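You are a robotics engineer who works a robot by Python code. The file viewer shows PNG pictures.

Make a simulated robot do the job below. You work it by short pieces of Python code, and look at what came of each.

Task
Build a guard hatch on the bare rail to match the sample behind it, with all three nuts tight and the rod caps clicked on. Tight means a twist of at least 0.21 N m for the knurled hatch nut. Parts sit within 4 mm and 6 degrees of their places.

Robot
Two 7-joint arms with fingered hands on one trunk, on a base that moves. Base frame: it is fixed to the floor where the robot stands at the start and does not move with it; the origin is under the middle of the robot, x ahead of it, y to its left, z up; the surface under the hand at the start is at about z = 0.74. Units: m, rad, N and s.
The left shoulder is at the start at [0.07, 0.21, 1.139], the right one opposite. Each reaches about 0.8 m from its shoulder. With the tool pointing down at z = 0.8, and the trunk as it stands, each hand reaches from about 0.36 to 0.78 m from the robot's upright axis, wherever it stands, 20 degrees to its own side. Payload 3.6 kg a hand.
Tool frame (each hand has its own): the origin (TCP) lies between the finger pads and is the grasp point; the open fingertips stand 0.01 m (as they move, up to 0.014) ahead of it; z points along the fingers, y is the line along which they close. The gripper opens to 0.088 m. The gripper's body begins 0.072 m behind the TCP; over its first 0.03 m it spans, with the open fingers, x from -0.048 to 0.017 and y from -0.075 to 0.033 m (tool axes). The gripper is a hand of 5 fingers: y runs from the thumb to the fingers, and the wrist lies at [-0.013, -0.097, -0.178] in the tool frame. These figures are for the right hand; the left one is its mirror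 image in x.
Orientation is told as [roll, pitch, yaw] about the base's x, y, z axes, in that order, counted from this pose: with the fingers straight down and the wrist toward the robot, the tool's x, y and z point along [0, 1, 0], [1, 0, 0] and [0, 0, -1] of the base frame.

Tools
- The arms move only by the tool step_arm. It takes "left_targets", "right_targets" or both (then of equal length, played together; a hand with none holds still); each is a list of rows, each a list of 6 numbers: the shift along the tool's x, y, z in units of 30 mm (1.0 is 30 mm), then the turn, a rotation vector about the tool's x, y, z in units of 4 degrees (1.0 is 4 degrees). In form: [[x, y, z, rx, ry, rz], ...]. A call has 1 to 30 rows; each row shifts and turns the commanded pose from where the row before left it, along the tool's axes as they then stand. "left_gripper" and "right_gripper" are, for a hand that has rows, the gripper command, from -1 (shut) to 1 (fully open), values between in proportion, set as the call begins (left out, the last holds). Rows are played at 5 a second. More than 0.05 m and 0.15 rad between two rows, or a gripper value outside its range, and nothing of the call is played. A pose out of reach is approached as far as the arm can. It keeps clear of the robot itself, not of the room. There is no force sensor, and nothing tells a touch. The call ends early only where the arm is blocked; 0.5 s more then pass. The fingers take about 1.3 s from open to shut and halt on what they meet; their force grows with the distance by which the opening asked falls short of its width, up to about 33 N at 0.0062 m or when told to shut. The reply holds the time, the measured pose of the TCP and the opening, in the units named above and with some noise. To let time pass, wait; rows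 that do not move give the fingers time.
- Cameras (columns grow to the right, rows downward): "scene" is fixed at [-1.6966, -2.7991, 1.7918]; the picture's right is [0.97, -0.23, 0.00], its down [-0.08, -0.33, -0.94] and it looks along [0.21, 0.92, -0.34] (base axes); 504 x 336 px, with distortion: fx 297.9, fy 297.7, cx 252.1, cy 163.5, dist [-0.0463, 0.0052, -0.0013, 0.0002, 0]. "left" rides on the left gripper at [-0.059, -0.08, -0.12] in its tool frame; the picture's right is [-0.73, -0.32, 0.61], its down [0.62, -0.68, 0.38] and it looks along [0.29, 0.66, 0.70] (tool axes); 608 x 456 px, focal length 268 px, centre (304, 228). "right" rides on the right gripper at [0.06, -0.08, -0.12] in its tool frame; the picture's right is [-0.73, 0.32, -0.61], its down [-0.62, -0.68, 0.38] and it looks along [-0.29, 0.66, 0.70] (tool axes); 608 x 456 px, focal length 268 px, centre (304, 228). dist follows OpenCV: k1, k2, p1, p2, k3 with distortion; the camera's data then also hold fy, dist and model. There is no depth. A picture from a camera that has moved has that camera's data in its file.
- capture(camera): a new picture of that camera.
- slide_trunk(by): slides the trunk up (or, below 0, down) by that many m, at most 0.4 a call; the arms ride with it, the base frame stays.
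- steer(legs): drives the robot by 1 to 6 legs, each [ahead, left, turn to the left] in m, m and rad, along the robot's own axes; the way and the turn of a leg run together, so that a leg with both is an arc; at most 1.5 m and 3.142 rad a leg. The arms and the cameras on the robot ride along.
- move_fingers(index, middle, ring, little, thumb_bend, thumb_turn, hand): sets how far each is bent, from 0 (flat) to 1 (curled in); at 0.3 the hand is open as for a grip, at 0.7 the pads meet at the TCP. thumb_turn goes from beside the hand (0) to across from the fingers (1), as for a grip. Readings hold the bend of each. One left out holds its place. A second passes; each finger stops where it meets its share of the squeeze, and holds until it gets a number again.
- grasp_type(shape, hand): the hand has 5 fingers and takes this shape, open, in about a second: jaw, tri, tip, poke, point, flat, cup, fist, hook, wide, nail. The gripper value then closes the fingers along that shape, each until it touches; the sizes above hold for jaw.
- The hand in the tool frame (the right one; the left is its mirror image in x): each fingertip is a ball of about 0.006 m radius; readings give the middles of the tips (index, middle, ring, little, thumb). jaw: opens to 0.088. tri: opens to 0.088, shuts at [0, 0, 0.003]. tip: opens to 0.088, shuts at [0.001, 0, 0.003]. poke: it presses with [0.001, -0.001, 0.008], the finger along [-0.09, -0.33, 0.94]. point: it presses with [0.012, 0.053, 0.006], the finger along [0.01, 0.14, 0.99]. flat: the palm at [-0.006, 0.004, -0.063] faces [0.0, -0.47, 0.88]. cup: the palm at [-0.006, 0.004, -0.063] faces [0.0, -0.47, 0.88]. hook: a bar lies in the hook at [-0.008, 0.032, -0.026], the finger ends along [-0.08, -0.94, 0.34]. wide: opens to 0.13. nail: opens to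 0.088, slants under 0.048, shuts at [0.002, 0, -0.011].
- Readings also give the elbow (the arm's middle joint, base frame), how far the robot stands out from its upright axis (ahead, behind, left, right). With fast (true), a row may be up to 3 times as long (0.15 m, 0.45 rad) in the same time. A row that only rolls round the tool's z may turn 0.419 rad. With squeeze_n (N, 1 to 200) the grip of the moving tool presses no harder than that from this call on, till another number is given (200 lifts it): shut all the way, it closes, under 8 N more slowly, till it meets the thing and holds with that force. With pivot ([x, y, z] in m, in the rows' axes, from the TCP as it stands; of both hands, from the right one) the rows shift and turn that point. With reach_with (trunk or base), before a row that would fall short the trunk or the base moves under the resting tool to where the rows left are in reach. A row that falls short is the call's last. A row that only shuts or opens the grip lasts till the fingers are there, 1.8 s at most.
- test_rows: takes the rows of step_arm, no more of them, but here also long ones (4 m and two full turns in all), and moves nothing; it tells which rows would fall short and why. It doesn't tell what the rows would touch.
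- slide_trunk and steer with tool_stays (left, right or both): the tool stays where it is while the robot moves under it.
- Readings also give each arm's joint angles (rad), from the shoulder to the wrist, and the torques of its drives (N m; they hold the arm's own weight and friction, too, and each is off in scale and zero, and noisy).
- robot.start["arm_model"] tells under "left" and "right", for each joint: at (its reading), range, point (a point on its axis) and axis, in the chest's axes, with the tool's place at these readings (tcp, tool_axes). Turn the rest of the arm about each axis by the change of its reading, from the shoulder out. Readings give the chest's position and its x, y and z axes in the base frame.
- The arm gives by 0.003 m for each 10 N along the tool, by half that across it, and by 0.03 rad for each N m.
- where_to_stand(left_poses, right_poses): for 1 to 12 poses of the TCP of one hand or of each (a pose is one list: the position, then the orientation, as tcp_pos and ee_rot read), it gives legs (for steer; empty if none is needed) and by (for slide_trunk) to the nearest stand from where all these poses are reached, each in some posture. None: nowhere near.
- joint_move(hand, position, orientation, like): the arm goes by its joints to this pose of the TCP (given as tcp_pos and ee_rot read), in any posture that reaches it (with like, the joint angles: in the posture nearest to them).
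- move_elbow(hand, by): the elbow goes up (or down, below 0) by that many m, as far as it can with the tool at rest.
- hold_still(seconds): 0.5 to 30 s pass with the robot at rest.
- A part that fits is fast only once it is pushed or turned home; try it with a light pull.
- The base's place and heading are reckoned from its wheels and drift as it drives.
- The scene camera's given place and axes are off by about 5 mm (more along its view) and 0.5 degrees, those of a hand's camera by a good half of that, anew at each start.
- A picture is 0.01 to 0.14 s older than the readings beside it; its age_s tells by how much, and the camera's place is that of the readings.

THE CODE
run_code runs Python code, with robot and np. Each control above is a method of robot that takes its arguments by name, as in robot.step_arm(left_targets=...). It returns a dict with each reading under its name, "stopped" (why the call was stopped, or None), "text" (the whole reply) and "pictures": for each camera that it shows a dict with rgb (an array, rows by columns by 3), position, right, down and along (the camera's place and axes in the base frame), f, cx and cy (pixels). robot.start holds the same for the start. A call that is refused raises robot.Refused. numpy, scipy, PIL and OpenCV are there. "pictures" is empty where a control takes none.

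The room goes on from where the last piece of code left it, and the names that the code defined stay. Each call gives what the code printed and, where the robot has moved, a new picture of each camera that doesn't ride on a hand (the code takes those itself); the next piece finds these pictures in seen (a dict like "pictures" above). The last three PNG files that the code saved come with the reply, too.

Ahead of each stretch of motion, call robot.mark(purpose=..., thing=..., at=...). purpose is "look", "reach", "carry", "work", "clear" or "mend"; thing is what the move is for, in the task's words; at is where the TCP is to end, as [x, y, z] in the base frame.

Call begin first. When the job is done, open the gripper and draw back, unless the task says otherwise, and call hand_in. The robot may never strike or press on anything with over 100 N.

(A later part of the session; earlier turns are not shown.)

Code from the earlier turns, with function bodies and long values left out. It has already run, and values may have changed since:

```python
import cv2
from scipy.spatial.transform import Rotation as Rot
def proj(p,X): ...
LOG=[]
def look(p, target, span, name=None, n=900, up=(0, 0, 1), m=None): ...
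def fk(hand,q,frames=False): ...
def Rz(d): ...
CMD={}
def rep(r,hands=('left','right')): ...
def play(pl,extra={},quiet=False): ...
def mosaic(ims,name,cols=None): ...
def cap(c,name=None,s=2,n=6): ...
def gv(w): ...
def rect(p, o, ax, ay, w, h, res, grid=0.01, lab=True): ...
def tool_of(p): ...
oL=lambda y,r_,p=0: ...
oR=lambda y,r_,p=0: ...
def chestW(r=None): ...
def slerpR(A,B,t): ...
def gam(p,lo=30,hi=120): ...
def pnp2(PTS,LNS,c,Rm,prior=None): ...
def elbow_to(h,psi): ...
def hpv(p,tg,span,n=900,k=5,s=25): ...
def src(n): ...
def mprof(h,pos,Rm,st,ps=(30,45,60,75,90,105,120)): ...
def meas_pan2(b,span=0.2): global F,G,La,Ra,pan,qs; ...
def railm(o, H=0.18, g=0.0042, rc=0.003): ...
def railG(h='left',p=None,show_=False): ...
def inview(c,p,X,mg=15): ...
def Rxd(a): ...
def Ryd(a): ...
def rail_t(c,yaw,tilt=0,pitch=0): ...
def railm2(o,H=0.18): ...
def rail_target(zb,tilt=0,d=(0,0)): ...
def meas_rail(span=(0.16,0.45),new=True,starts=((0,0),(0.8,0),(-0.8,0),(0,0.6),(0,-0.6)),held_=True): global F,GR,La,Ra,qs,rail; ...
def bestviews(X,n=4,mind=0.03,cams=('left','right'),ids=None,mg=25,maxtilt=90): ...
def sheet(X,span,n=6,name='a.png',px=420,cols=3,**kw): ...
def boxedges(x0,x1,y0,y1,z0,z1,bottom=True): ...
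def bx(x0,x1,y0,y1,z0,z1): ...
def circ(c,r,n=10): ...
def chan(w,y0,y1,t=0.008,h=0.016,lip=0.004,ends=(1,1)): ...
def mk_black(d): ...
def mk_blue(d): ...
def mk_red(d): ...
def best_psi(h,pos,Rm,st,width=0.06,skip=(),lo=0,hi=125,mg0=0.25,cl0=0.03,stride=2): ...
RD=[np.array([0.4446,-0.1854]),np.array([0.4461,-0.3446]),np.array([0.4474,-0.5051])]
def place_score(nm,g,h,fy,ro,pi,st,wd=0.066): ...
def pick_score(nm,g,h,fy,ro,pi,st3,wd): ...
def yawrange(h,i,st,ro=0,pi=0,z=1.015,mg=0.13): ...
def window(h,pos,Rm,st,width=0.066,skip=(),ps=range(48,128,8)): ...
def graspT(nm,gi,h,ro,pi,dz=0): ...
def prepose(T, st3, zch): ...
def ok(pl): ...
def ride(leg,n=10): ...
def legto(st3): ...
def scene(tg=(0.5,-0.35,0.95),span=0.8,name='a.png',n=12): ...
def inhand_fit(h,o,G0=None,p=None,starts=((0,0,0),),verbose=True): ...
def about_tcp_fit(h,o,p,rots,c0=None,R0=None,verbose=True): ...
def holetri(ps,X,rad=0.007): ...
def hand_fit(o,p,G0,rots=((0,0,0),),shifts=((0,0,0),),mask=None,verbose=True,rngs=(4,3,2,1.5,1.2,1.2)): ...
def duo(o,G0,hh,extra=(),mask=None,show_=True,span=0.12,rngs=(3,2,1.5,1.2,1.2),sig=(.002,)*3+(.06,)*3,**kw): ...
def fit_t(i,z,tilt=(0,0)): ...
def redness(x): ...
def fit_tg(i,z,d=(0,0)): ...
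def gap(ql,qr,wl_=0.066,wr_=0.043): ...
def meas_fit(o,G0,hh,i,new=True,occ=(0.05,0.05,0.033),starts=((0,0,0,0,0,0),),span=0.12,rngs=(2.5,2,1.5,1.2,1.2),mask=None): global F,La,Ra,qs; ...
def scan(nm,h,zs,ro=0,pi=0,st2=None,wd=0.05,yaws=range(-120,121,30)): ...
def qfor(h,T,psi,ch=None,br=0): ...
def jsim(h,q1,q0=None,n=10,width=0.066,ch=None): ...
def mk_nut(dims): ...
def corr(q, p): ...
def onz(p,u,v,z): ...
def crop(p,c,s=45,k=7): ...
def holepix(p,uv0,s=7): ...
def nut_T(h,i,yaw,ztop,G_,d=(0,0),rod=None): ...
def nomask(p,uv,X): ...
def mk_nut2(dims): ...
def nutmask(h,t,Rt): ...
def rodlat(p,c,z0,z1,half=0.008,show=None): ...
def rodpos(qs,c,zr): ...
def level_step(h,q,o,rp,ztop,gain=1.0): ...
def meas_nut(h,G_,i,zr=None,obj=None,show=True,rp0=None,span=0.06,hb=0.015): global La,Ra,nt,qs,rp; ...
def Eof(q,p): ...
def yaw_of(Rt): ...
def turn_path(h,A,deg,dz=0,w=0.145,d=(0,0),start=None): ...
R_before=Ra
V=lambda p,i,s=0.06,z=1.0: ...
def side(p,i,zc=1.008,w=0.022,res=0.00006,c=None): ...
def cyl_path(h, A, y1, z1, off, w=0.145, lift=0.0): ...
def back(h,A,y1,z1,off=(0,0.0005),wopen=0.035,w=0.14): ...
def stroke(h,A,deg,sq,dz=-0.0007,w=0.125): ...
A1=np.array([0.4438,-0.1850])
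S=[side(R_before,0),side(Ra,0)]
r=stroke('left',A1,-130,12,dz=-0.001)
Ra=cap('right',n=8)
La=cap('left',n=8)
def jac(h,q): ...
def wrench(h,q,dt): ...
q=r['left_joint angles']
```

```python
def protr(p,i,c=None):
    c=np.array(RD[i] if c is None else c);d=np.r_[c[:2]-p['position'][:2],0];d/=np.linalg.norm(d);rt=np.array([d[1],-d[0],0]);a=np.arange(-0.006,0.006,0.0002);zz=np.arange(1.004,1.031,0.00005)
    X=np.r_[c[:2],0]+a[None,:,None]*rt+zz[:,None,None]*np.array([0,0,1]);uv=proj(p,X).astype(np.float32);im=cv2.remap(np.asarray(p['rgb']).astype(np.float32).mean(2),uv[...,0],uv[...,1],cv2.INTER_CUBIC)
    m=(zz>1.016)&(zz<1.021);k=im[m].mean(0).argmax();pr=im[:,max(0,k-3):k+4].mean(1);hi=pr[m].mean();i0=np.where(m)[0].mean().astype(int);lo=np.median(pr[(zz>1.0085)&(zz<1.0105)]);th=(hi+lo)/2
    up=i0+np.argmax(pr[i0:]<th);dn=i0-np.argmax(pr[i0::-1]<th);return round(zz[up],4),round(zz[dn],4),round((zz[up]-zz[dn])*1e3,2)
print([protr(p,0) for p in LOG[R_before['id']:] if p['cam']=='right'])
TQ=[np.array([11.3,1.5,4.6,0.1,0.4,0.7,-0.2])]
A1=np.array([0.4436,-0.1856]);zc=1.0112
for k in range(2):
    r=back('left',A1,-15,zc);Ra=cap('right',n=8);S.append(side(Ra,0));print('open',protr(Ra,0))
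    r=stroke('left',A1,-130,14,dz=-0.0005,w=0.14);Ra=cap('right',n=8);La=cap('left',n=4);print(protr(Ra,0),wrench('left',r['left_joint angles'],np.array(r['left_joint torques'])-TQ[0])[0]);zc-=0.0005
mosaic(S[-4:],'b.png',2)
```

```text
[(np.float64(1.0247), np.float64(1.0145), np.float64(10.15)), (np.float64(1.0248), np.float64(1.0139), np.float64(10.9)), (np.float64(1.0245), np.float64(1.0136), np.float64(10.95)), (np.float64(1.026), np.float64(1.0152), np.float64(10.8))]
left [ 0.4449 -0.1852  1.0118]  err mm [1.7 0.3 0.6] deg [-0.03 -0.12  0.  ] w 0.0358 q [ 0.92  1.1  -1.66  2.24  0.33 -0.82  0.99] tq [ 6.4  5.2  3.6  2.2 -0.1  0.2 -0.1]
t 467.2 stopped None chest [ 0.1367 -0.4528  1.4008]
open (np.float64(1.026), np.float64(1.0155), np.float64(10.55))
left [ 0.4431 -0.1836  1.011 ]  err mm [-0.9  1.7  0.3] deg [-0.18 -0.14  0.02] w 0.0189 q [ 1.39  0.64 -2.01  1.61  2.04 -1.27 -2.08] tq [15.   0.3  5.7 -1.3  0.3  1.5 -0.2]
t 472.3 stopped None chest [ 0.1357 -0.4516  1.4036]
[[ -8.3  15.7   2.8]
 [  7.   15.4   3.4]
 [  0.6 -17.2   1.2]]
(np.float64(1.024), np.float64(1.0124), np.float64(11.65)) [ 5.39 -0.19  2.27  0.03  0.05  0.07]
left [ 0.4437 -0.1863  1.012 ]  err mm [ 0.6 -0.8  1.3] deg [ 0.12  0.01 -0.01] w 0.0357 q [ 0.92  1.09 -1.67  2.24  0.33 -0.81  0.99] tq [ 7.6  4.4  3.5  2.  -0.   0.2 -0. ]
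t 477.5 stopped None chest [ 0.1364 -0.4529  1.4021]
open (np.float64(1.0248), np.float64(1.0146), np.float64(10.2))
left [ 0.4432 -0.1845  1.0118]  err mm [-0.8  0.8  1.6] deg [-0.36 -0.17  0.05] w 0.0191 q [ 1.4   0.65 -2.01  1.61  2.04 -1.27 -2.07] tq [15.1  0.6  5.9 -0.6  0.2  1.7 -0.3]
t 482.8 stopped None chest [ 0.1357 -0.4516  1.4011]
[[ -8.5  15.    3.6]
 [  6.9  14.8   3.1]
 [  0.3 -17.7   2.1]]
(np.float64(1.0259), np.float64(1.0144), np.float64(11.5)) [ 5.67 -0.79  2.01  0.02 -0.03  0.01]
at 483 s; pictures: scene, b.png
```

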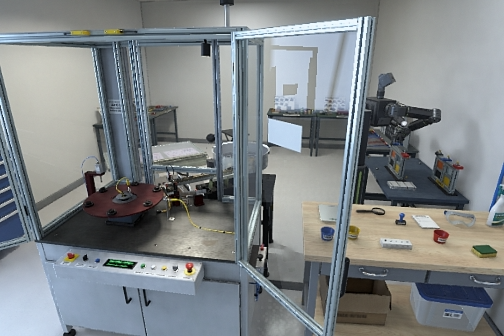

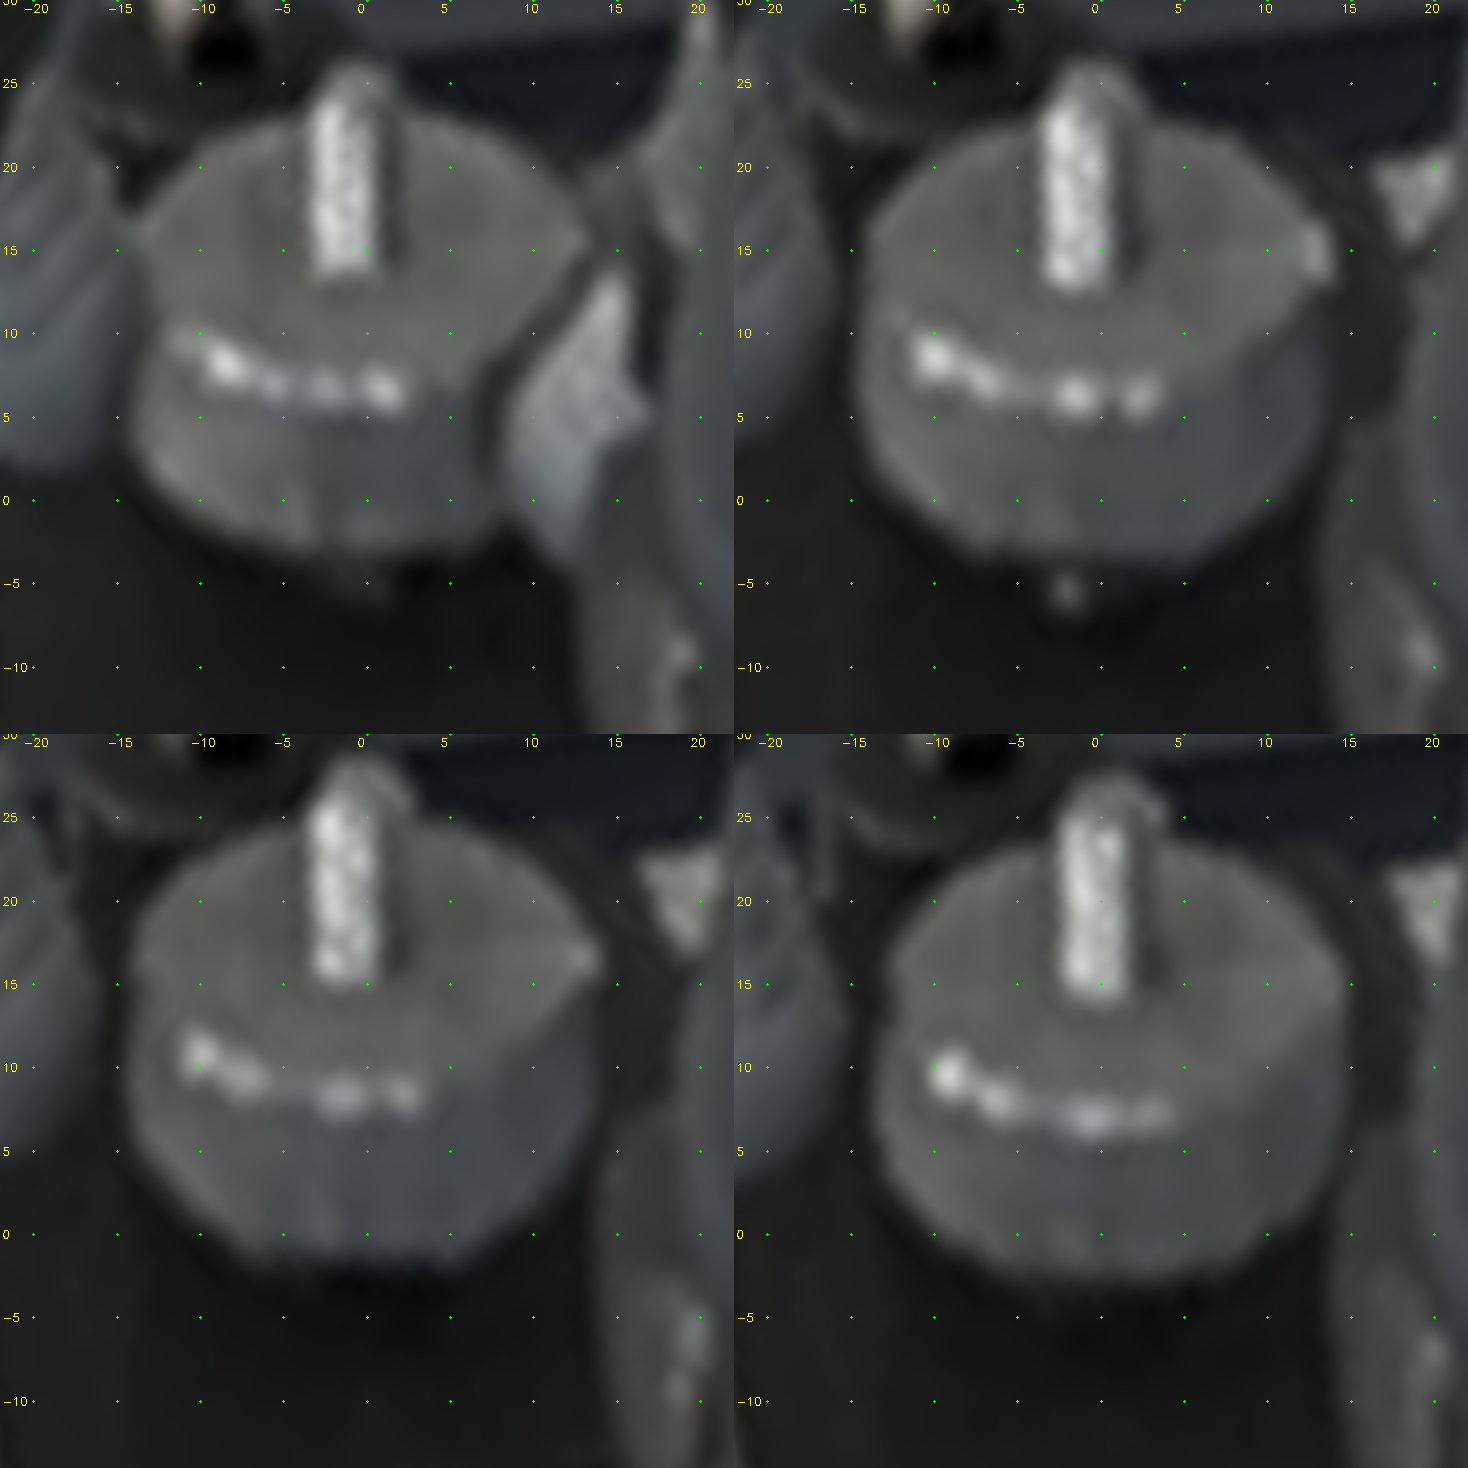

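```python
Ra0,La0=cap('right',n=10),cap('left',n=10)
pl={'left':turn_path('left',A1,-7,w=0.06)}
if ok(pl):
    r=play(pl);print(np.array(r['left_fingertips'])[[0,1,4]]*1e3,wrench('left',r['left_joint angles'],np.array(r['left_joint torques'])-TQ[0])[0])
    Ra,La=cap('right',n=10),cap('left',n=10)
    mosaic([side(Ra0,0),side(Ra,0),crop(La0,(305,282),s=40,k=9),crop(La,(305,282),s=40,k=9)],'b.png',2)
```

```text
left [ 0.4434 -0.1836  1.0122]  err mm [-0.6  1.8  2. ] deg [0.03 0.02 0.14] w 0.0191 q [ 1.45  0.59 -2.08  1.6   2.06 -1.29 -2.16] tq [15.1  0.9  5.8 -0.8  0.2  1.4 -0.2]
t 484.1 stopped None chest [ 0.1352 -0.4521  1.4   ]
[[ -8.5  15.    3.6]
 [  6.9  14.8   3.1]
 [  0.3 -17.7   2.1]] [ 4.84  0.19  3.12  0.03 -0.03  0.05]
at 484 s; pictures: scene, b.png
```

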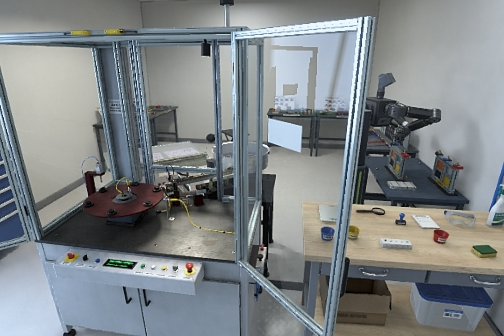

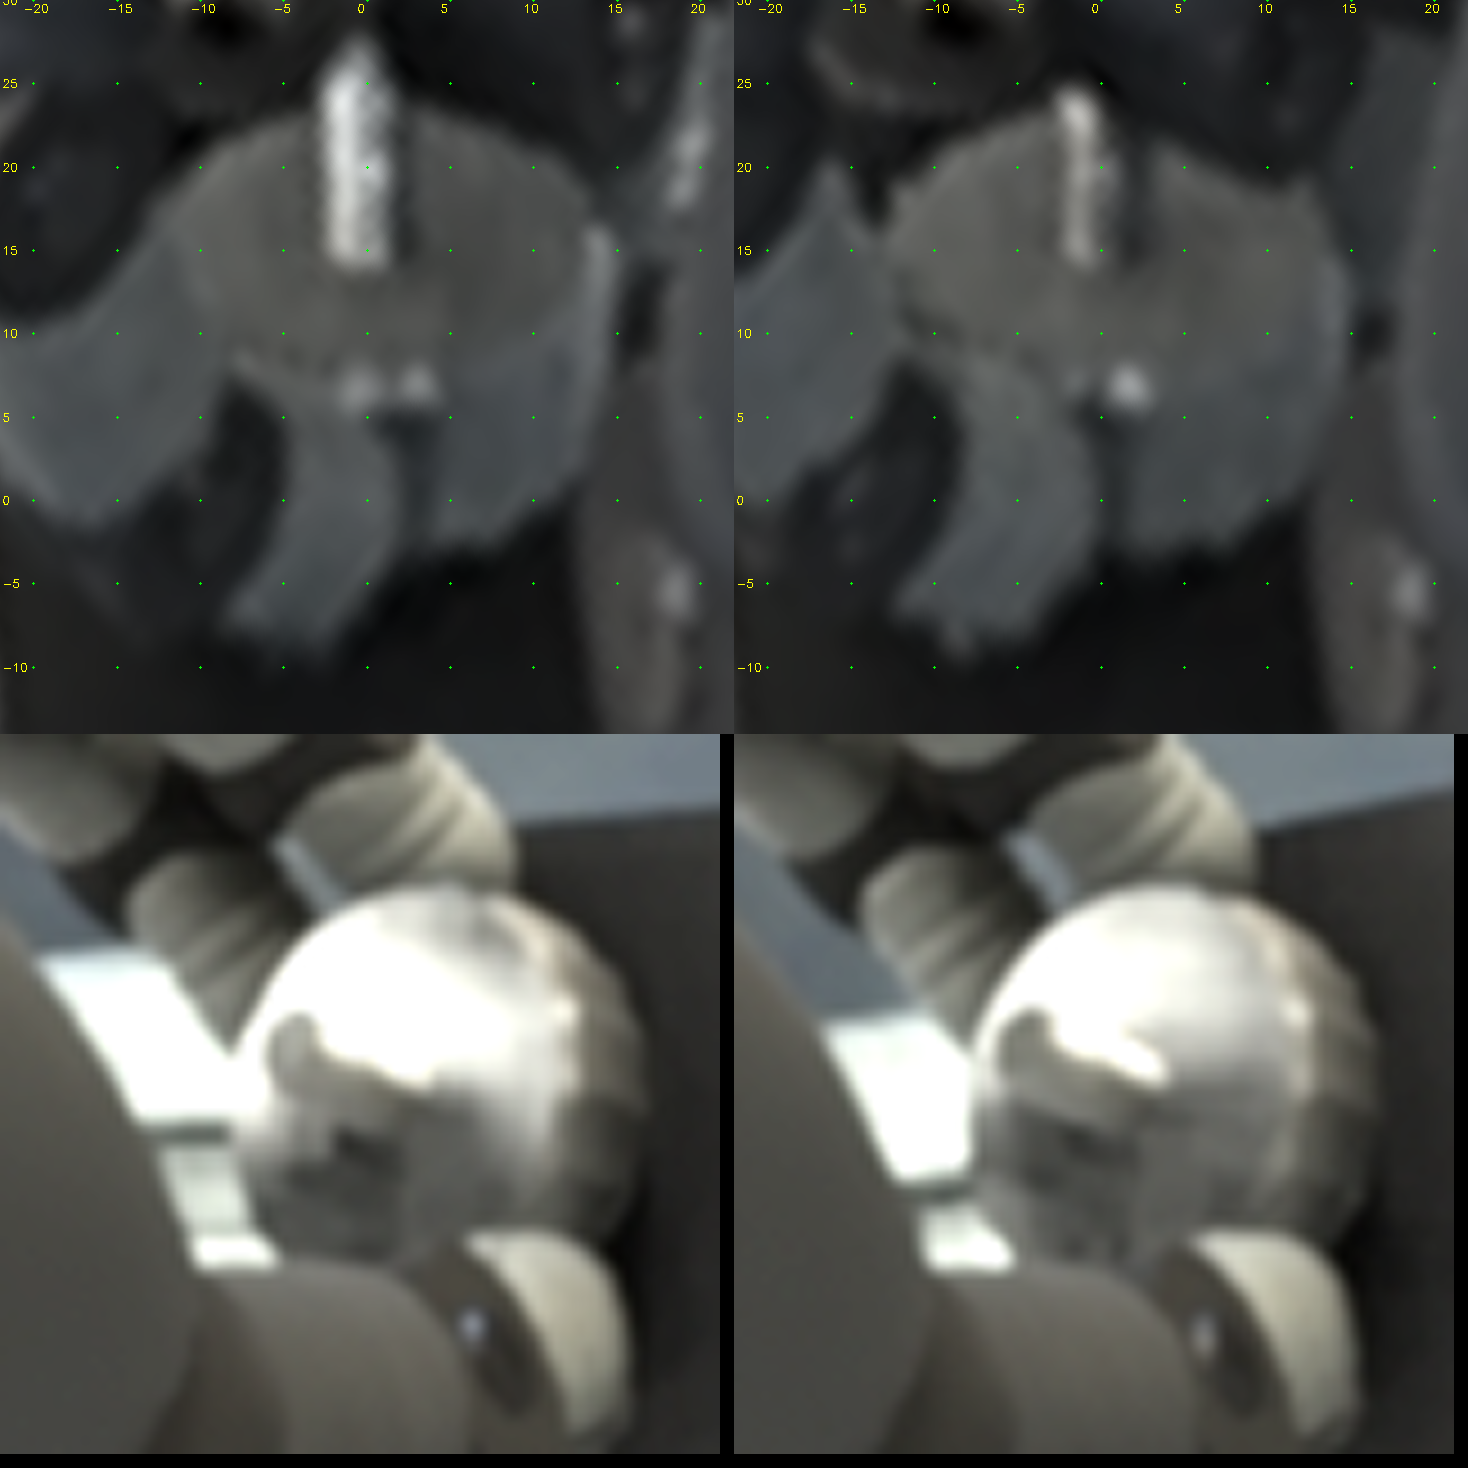

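```python
def roll_rows(deg,w=0.21):
    n=int(np.ceil(abs(np.radians(deg))/w))+1;s=np.linspace(0,1,n+1);a=1/n;vm=1/(1-a);s=np.where(s<a,vm*s*s/(2*a),np.where(s>1-a,1-vm*(1-s)**2/(2*a),vm*(s-a/2)))
    return [[0,0,0,0,0,float(-deg*d/4)] for d in np.diff(s)]   # tool z points down
def roll(h,deg,g=None,sq=None,d=(0,0,0),w=0.21,lead=True):
    p0,R0_=CMD[h];ex={}
    if g is not None: ex[h+'_gripper']=g
    if sq is not None: ex['squeeze_n']=sq
    rows=([[float(x) for x in R0_.T@np.array(d)/0.03]+[0,0,0]] if lead else [])+roll_rows(deg,w)
    r=robot.step_arm(**{h+'_targets':rows},**ex);CMD[h]=(p0+np.array(d),R0_@Rot.from_rotvec([0,0,-np.radians(deg)]).as_matrix());rep(r,(h,));return r
print(CMD['left'][0],yaw_of(CMD['left'][1]),CMD['left'][1][:,2])
for k in range(4):
    r=roll('left',137,g=gv(0.035),d=(0,0,0.0) )
    r=roll('left',-137,g=-1,sq=15,d=(0,0,-0.0003))
    Wn=wrench('left',r['left_joint angles'],np.array(r['left_joint torques'])-TQ[0])[0];Ra=cap('right',n=8);La=cap('left',n=8);S.append(side(Ra,0))
    print(np.array(r['left_fingertips'])[[0,1,4]].ravel()*1e3,Wn,protr(Ra,0))
    if Wn[5]<-0.1 or r['stopped']: break
mosaic([side(Ra,0),crop(La,(305,282),s=40,k=9)],'b.png',2)
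```

```text
[ 0.444  -0.1854  1.0102] -151.99999999999997 [-0.  0. -1.]
left [ 0.4469 -0.185   1.0118]  err mm [2.9 0.4 1.6] deg [ 0.08 -0.38  0.29] w 0.0361 q [ 0.92  1.1  -1.66  2.24  0.33 -0.82  1.  ] tq [ 6.6  4.1  3.8  2.1 -0.1  0.2 -0.1]
t 488.4 stopped None chest [ 0.1362 -0.4539  1.3985]
left [ 0.4422 -0.1838  1.0113]  err mm [-1.8  1.6  1.4] deg [-0.41 -0.07  0.32] w 0.0175 q [ 1.45  0.59 -2.1   1.6   2.08 -1.27 -2.17] tq [16.   0.7  5.6 -1.9  0.1  1.2 -0.3]
t 492.4 stopped None chest [ 0.1355 -0.4537  1.4015]
[ -7.8  14.1   3.8   8.6  14.3   2.2   0.7 -17.5   1.8] [ 5.93  1.53  3.97 -0.02  0.06 -0.03] (np.float64(1.022), np.float64(1.0167), np.float64(5.3))
left [ 0.4471 -0.1856  1.011 ]  err mm [ 3.  -0.3  1.1] deg [-0.03 -0.42 -0.12] w 0.0342 q [ 0.93  1.1  -1.68  2.24  0.33 -0.81  1.  ] tq [ 6.8  4.3  3.6  2.2 -0.1  0.2 -0. ]
t 496.7 stopped None chest [ 0.1374 -0.4534  1.3979]
left [ 0.4417 -0.1821  1.0106]  err mm [-2.3  3.2  1. ] deg [-0.24  0.09  0.09] w 0.0167 q [ 1.43  0.59 -2.08  1.59  2.06 -1.29 -2.17] tq [15.  -1.2  6.8 -1.3  0.3  2.5 -0.4]
t 500.9 stopped None chest [ 0.1339 -0.4527  1.4032]
[ -9.5  13.2   4.9   5.9  14.9   4.4  -1.1 -17.3   2.5] [ 8.66 -3.67 -0.2   0.04  0.04  0.01] (np.float64(1.0213), np.float64(1.0177), np.float64(3.65))
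left [ 0.4444 -0.1837  1.0118]  err mm [0.4 1.7 2.2] deg [-0.1  -0.12  0.05] w 0.0358 q [ 0.94  1.1  -1.69  2.23  0.33 -0.8   1.  ] tq [ 6.5  4.4  3.5  2.1 -0.1  0.2 -0.1]
t 505.1 stopped None chest [ 0.1365 -0.4532  1.4004]
left [ 0.4426 -0.1832  1.0102]  err mm [-1.4  2.1  0.9] deg [-0.14  0.05  0.11] w 0.019 q [ 1.44  0.59 -2.08  1.6   2.06 -1.29 -2.17] tq [14.9 -0.6  6.3 -0.4  0.6  2.1 -0.3]
t 509.4 stopped None chest [ 0.1343 -0.4521  1.4032]
[ -7.8  14.2   3.    6.4  15.3   2.4  -0.9 -17.9   1.9] [ 6.31 -3.5   1.37  0.04 -0.01  0.11] (np.float64(1.0217), np.float64(1.0151), np.float64(6.55))
left [ 0.4457 -0.186   1.0097]  err mm [ 1.7 -0.6  0.4] deg [-0.22 -0.09  0.11] w 0.0338 q [ 0.91  1.1  -1.66  2.23  0.32 -0.8   0.99] tq [ 6.2  4.4  3.6  2.1 -0.1  0.2 -0.1]
t 513.6 stopped None chest [ 0.136  -0.4532  1.4031]
left [ 0.4427 -0.1854  1.0106]  err mm [-1.3 -0.   1.6] deg [-0.16  0.14  0.17] w 0.015 q [ 1.45  0.59 -2.09  1.6   2.07 -1.28 -2.16] tq [15.4  0.3  5.4 -1.9 -0.1  1.4 -0.4]
t 517.7 stopped None chest [ 0.1352 -0.4531  1.4004]
[ -8.8  13.4   3.7   7.2  14.    3.4   4.4 -18.1   2.5] [ 6.37  0.91  1.92  0.02  0.06 -0.09] (np.float64(1.0232), np.float64(1.0176), np.float64(5.55))
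at 518 s; pictures: scene, b.png
```

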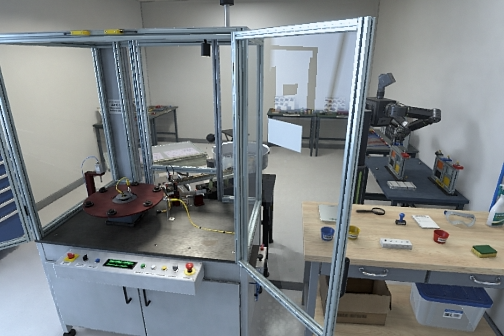

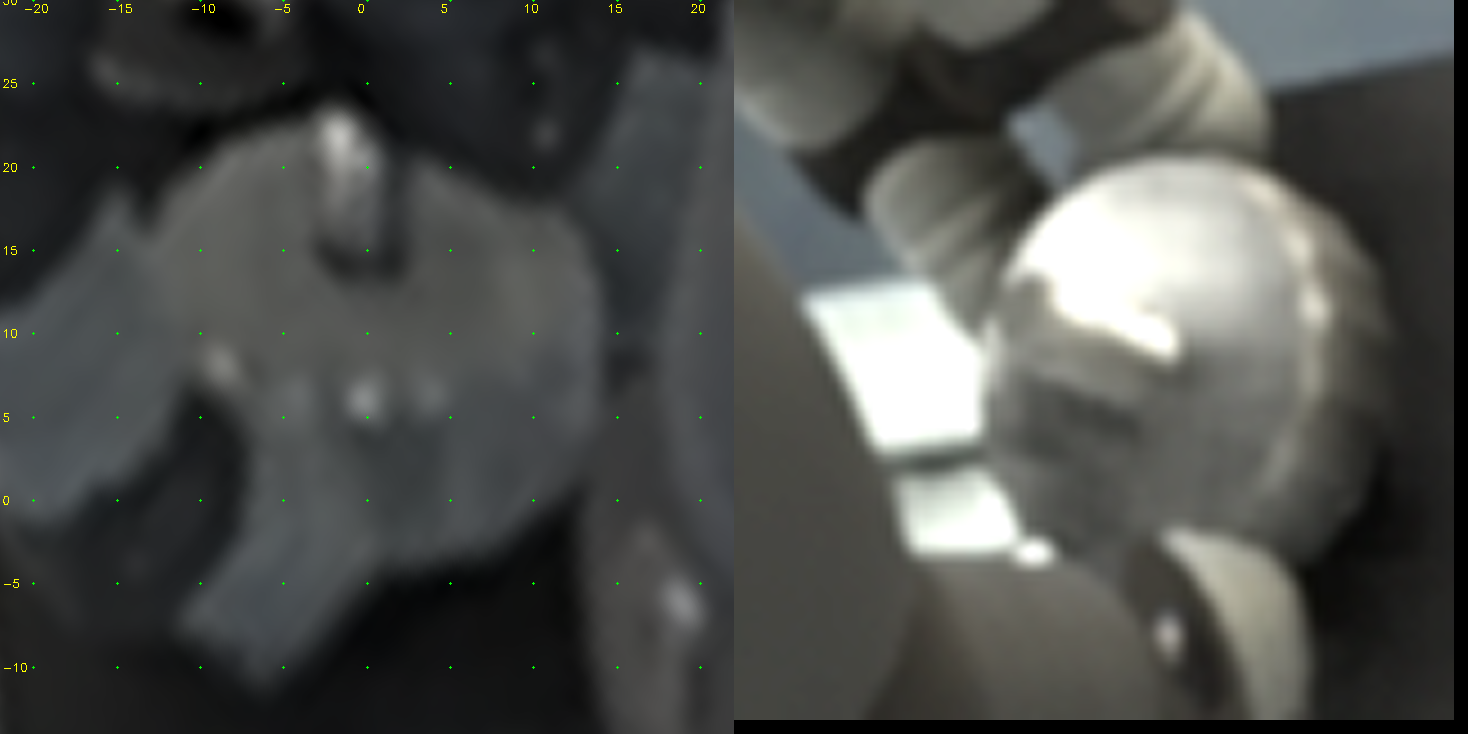

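```python
r=roll('left',137,g=gv(0.035))
Ra=cap('right',n=12);La=cap('left',n=12)
OPENS=[p for p in LOG[R_before['id']:] if p['cam']=='right'];print([p['id'] for p in OPENS])
sel=[R_before,LOG[333],LOG[341] if LOG[341]['cam']=='right' else LOG[340],Ra]
print([(p['id'],p['cam']) for p in sel])
mosaic([rect(p,np.r_[RD[0],1.0],(0.976,-0.217,0),(0,0,1),(-0.035,0.025),(-0.04,0.05),0.00012,grid=0.005) for p in sel],'b.png',4)
```

```text
left [ 0.4467 -0.1856  1.0108]  err mm [ 2.6 -0.2  1.8] deg [ 0.06 -0.32  0.26] w 0.0348 q [ 0.9   1.09 -1.65  2.23  0.32 -0.81  0.99] tq [ 6.8  4.5  3.7  2.2 -0.1  0.3 -0.1]
t 521.9 stopped None chest [ 0.1354 -0.4528  1.4016]
[329, 331, 333, 335, 337, 338, 340, 341, 343, 345, 347, 349, 351, 353, 355]
[(329, 'right'), (333, 'right'), (341, 'right'), (355, 'right')]
at 522 s; pictures: scene, b.png
```

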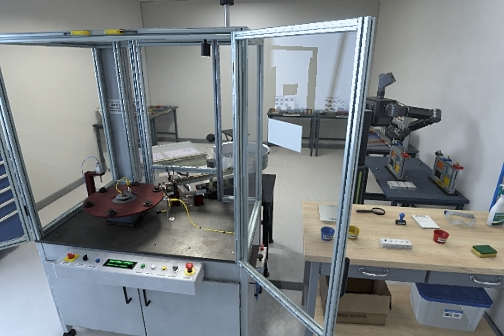

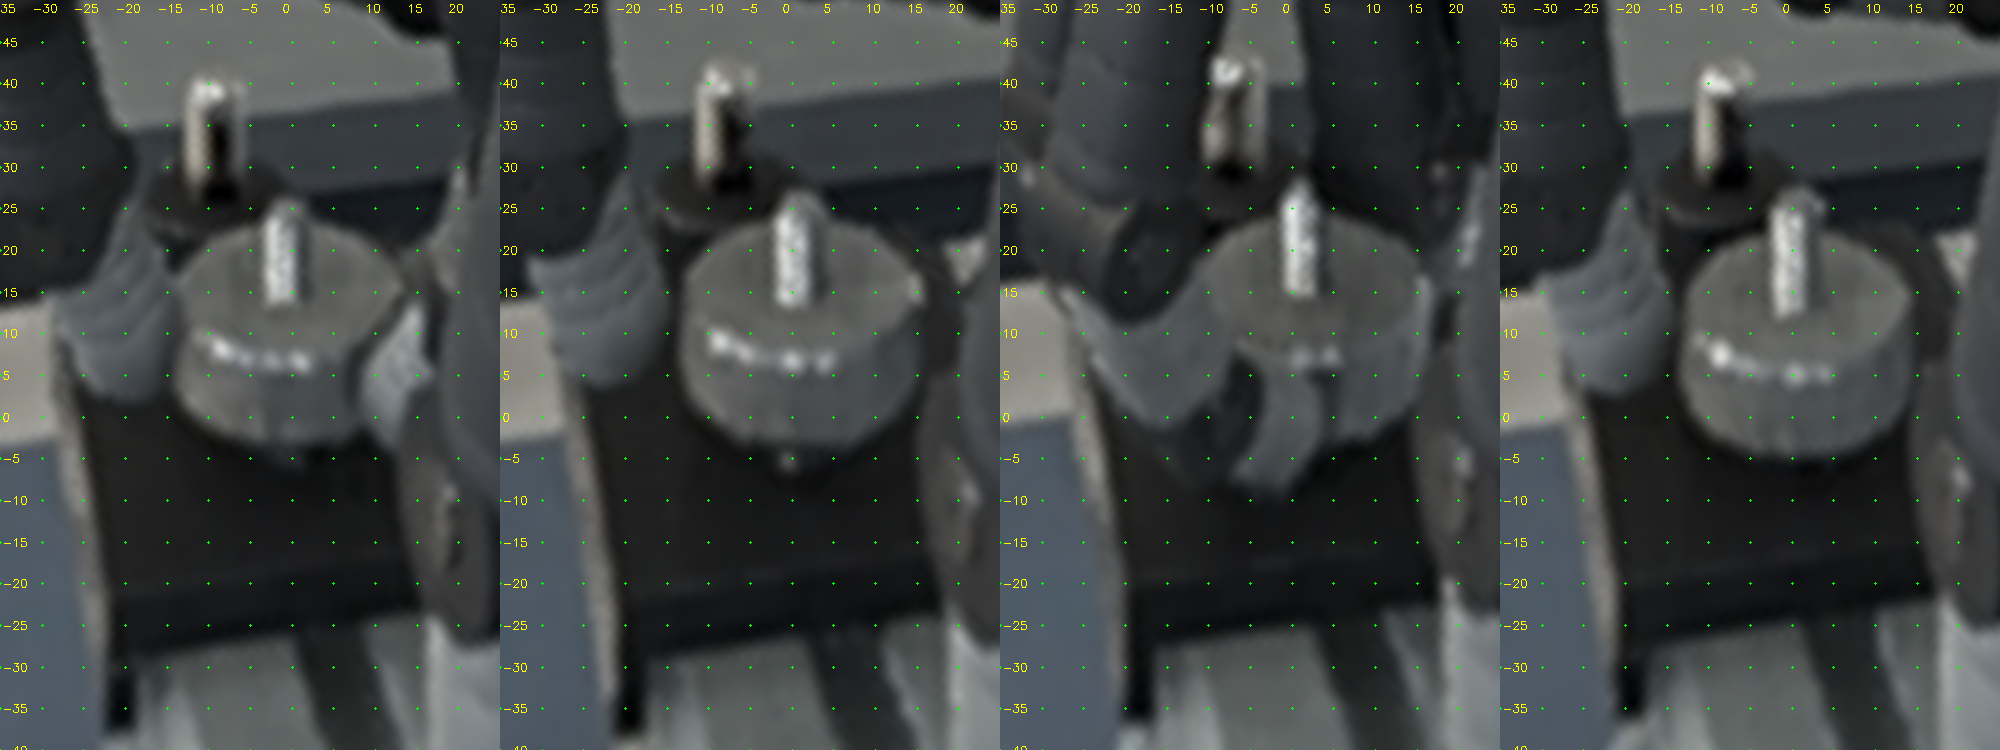

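```python
def nutview(h): 
    p=La if h=='left' else Ra;return crop(p,(305 if h=='left' else 303,282),s=40,k=7)
La0=La
r=roll('left',-137,g=-1,sq=15,d=(0,0,-0.0003),w=0.16)
Wn=wrench('left',r['left_joint angles'],np.array(r['left_joint torques'])-TQ[0])[0];Ra=cap('right',n=8);La=cap('left',n=8)
print(np.array(r['left_fingertips'])[[0,1,4]].ravel()*1e3,Wn,r['left_bend'])
mosaic([side(Ra,0),nutview('left')],'b.png',2)
```

```text
left [ 0.4421 -0.1854  1.0104]  err mm [-2.  -0.   1.7] deg [-0.08 -0.16  0.39] w 0.0158 q [ 1.43  0.59 -2.08  1.59  2.06 -1.28 -2.16] tq [16.   0.9  5.9 -2.  -0.2  1.4 -0.3]
t 526.7 stopped None chest [ 0.1349 -0.4538  1.4044]
[ -8.7  13.3   4.3   7.5  12.3   3.9  -1.2 -18.6   1.9] [ 6.9   1.77  3.13  0.02  0.03 -0.03] [0.61, 0.63, 1.0, 1.0, 0.58, 1.0]
at 527 s; pictures: scene, b.png
```

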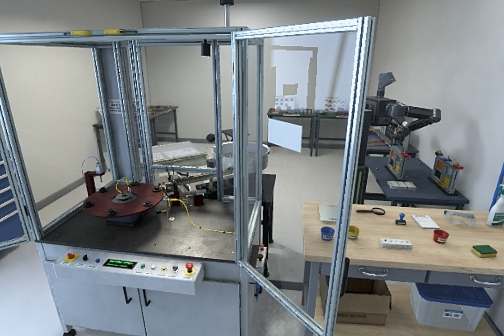

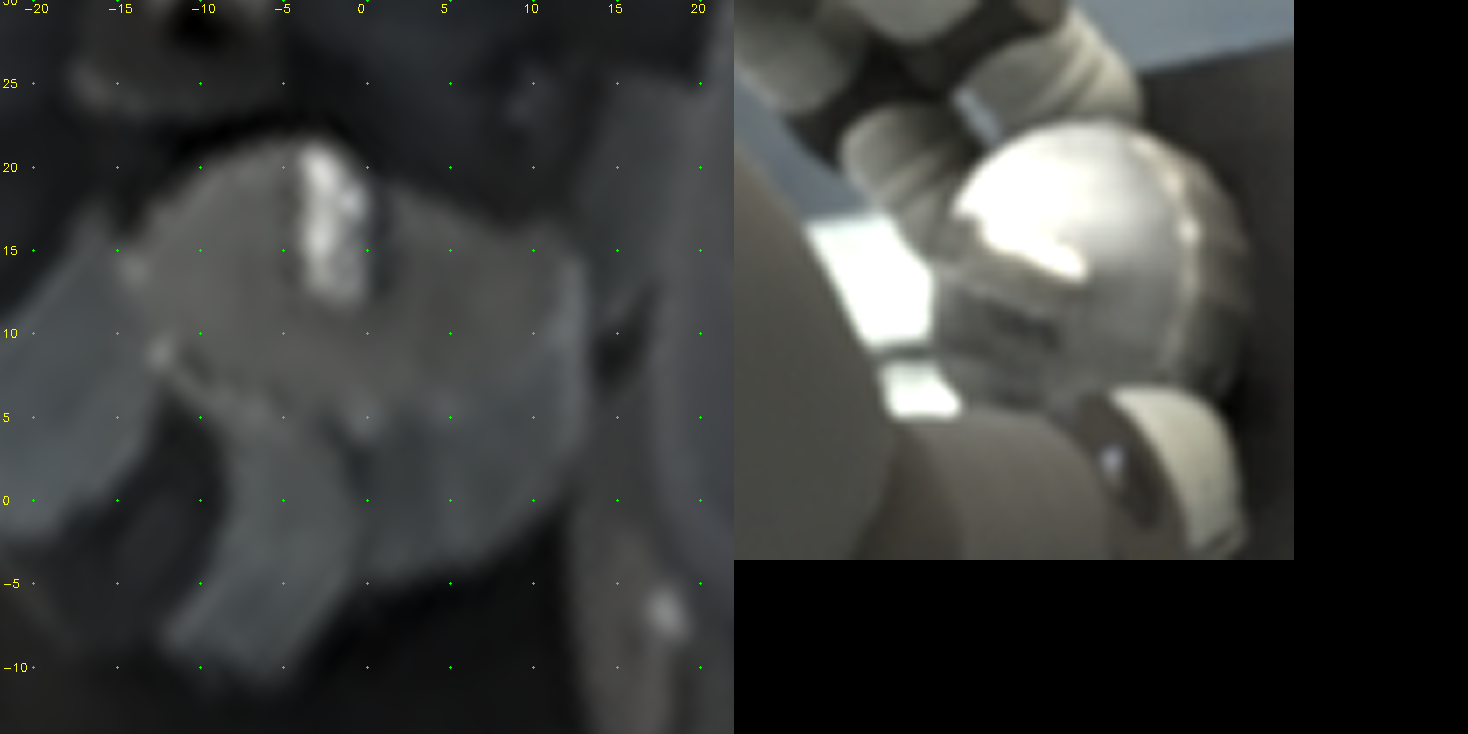

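```python
SV=[side(LOG[355],0)]
for k in range(2):
    r=roll('left',137,g=gv(0.035));Ra=cap('right',n=10);SV.append(side(Ra,0));print(protr(Ra,0))
    r=roll('left',-137,g=-1,sq=15,d=(0,0,-0.0003),w=0.16)
    Wn=wrench('left',r['left_joint angles'],np.array(r['left_joint torques'])-TQ[0])[0];La=cap('left',n=8)
    print(np.array(r['left_fingertips'])[[0,1,4]].ravel()*1e3,Wn)
    if Wn[5]<-0.12 or r['stopped']: break
mosaic(SV+[nutview('left')],'b.png',2)
```

```text
left [ 0.4446 -0.1855  1.0102]  err mm [ 0.5 -0.1  1.5] deg [-0.16 -0.24  0.4 ] w 0.0358 q [ 0.9   1.09 -1.66  2.23  0.31 -0.8   1.  ] tq [ 6.4  5.4  3.4  1.6 -0.1  0.4 -0.1]
t 531.1 stopped None chest [ 0.1367 -0.4542  1.4042]
(np.float64(1.0246), np.float64(1.0128), np.float64(11.75))
left [ 0.4411 -0.1856  1.0098]  err mm [-3.  -0.3  1.4] deg [-0.19  0.04  0.56] w 0.0167 q [ 1.45  0.59 -2.1   1.6   2.08 -1.27 -2.17] tq [15.7  0.4  5.6 -2.1 -0.   1.5 -0.3]
t 536.0 stopped None chest [ 0.1354 -0.4532  1.4024]
[ -7.6  14.4   4.2   7.   14.6   3.5   0.1 -18.2   1.7] [ 6.73  1.03  2.21  0.01  0.06 -0.02]
left [ 0.447  -0.1853  1.01  ]  err mm [2.9 0.  1.6] deg [-0.04 -0.34  0.11] w 0.0355 q [ 0.91  1.1  -1.66  2.23  0.32 -0.8   1.  ] tq [ 6.3  4.3  3.5  1.8 -0.   0.3 -0.1]
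t 540.3 stopped None chest [ 0.1367 -0.4542  1.4002]
(np.float64(1.0239), np.float64(1.0112), np.float64(12.7))
left [ 0.4422 -0.1842  1.0096]  err mm [-1.8  1.2  1.5] deg [-0.09  0.12  0.41] w 0.0184 q [ 1.44  0.59 -2.09  1.59  2.07 -1.28 -2.17] tq [15.3  0.5  5.2 -1.5 -0.   1.2 -0.3]
t 545.0 stopped None chest [ 0.1353 -0.4527  1.4016]
[ -8.4  14.5   2.1   7.6  13.6   2.9  -0.1 -17.8   2.1] [ 5.29  1.25  2.45  0.07  0.04 -0.07]
at 545 s; pictures: scene, b.png
```

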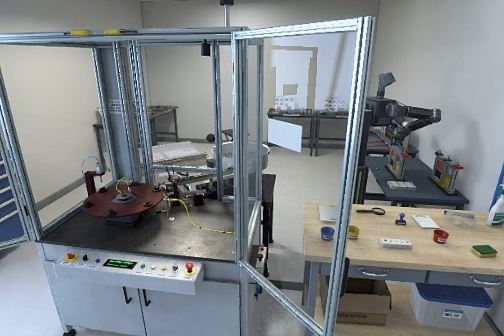

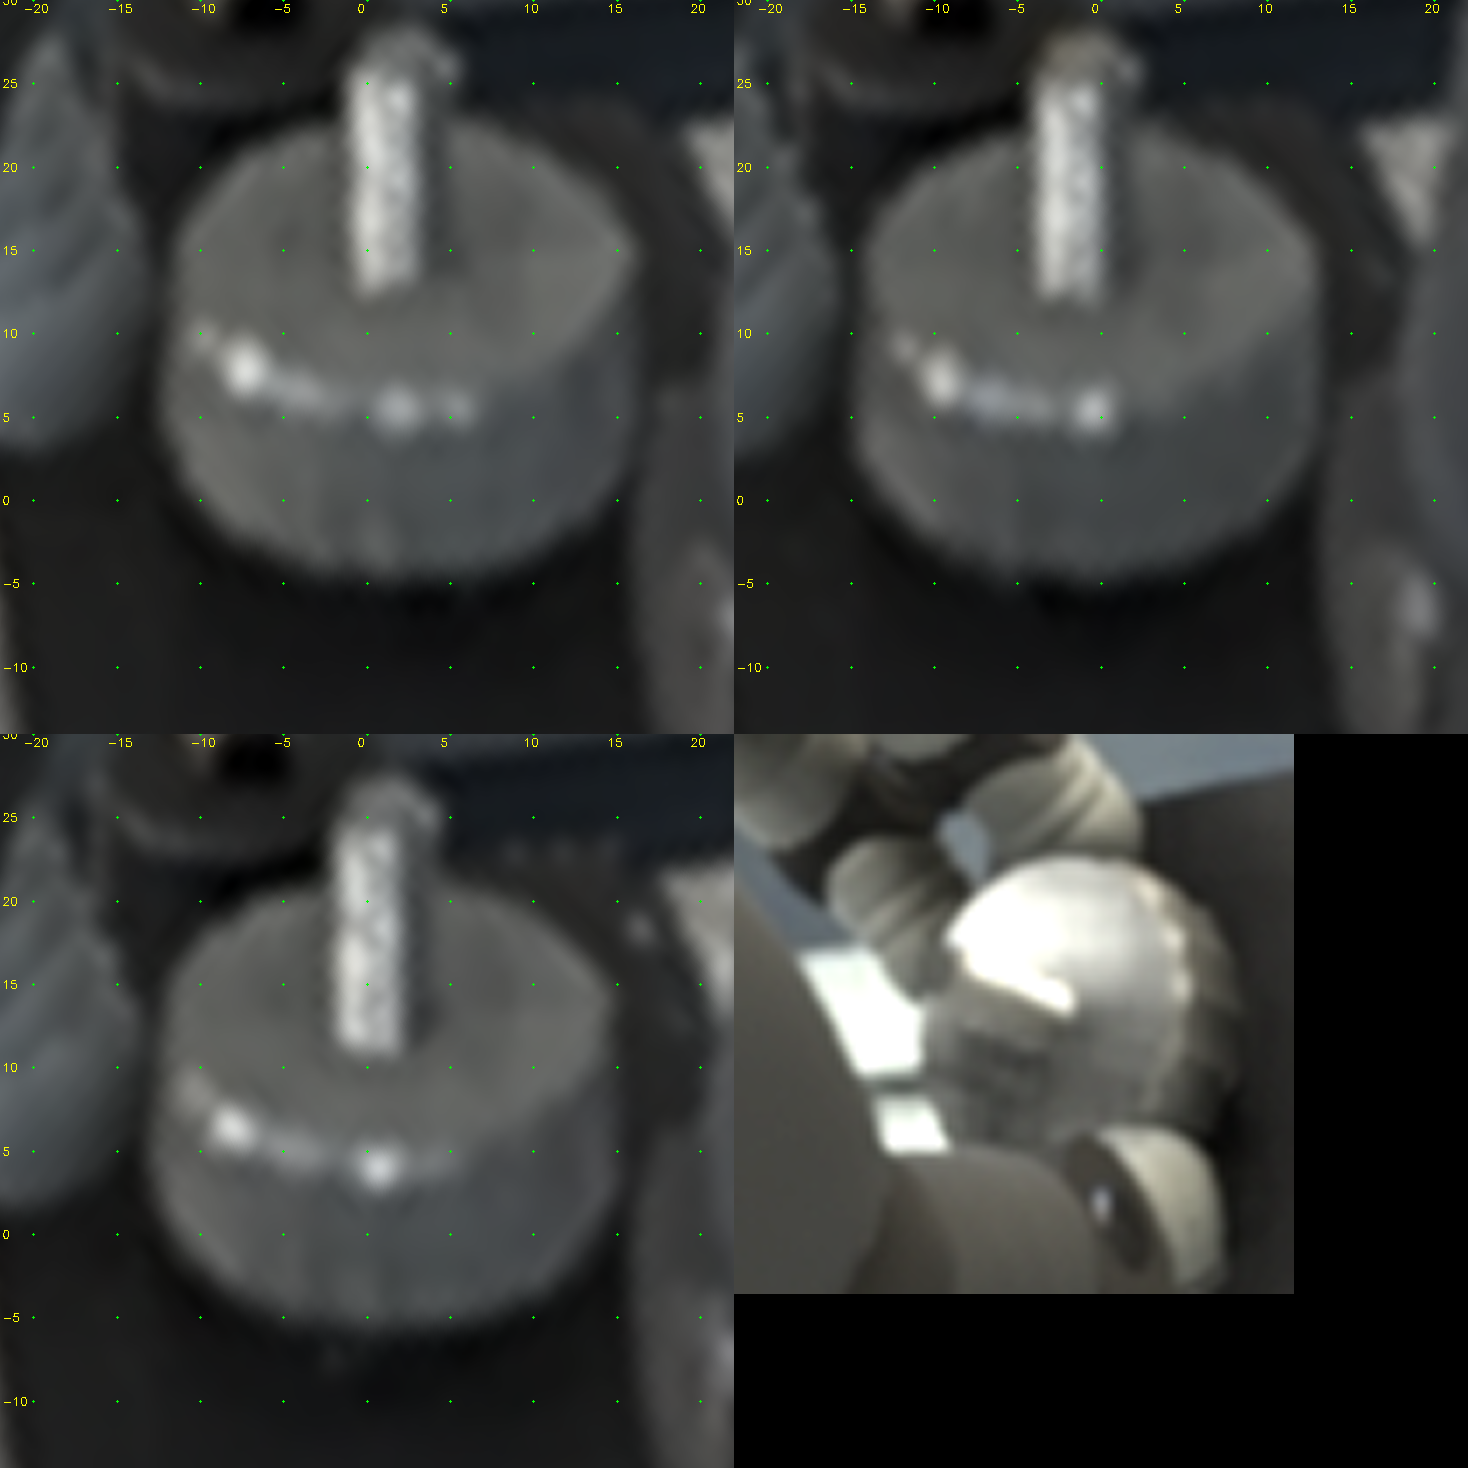

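```python
r=roll('left',137,g=gv(0.035));Ra=cap('right',n=10);SV.append(side(Ra,0));print(protr(Ra,0))
r=roll('left',-130,g=-1,sq=15,d=(0,0,-0.0002),w=0.16)
Wn=wrench('left',r['left_joint angles'],np.array(r['left_joint torques'])-TQ[0])[0];La0=cap('left',n=8);La=La0;v0=nutview('left')
print(np.array(r['left_fingertips'])[[0,1,4]].ravel()*1e3,Wn)
r=roll('left',-7,lead=False,w=0.13)
Wn=wrench('left',r['left_joint angles'],np.array(r['left_joint torques'])-TQ[0])[0];La=cap('left',n=8)
print(np.array(r['left_fingertips'])[[0,1,4]].ravel()*1e3,Wn)
mosaic(SV[-2:]+[v0,nutview('left')],'b.png',2)
```

```text
left [ 0.4469 -0.1846  1.0092]  err mm [2.9 0.8 1.1] deg [ 0.06 -0.31  0.61] w 0.037 q [ 0.9   1.09 -1.66  2.23  0.31 -0.82  1.  ] tq [ 6.8  4.9  3.8  2.1 -0.1  0.3 -0.1]
t 549.3 stopped None chest [ 0.1356 -0.4532  1.4014]
(np.float64(1.0238), np.float64(1.0108), np.float64(13.0))
left [ 0.444  -0.1861  1.01  ]  err mm [-0.  -0.7  2.1] deg [-0.01  0.12  0.36] w 0.0151 q [ 1.4   0.64 -2.03  1.61  2.06 -1.26 -2.08] tq [15.   1.6  4.7 -2.2 -0.3  0.9 -0.3]
t 553.9 stopped None chest [ 0.1353 -0.4535  1.4008]
[ -7.   15.4   3.8   7.9  12.7   3.5   0.4 -18.7   2. ] [ 4.44  3.71  2.16  0.02  0.07 -0.08]
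left [ 0.4432 -0.1858  1.0098]  err mm [-0.9 -0.5  1.9] deg [-0.36 -0.25  0.55] w 0.0156 q [ 1.44  0.59 -2.09  1.59  2.07 -1.27 -2.17] tq [14.7  2.7  5.  -1.7 -0.5  0.7 -0.2]
t 555.0 stopped None chest [ 0.1365 -0.4548  1.4024]
[ -6.9  16.    4.4   7.9  12.7   3.5  -0.7 -17.9   2.2] [ 3.97  4.6   2.66  0.   -0.02 -0.06]
at 555 s; pictures: scene, b.png
```

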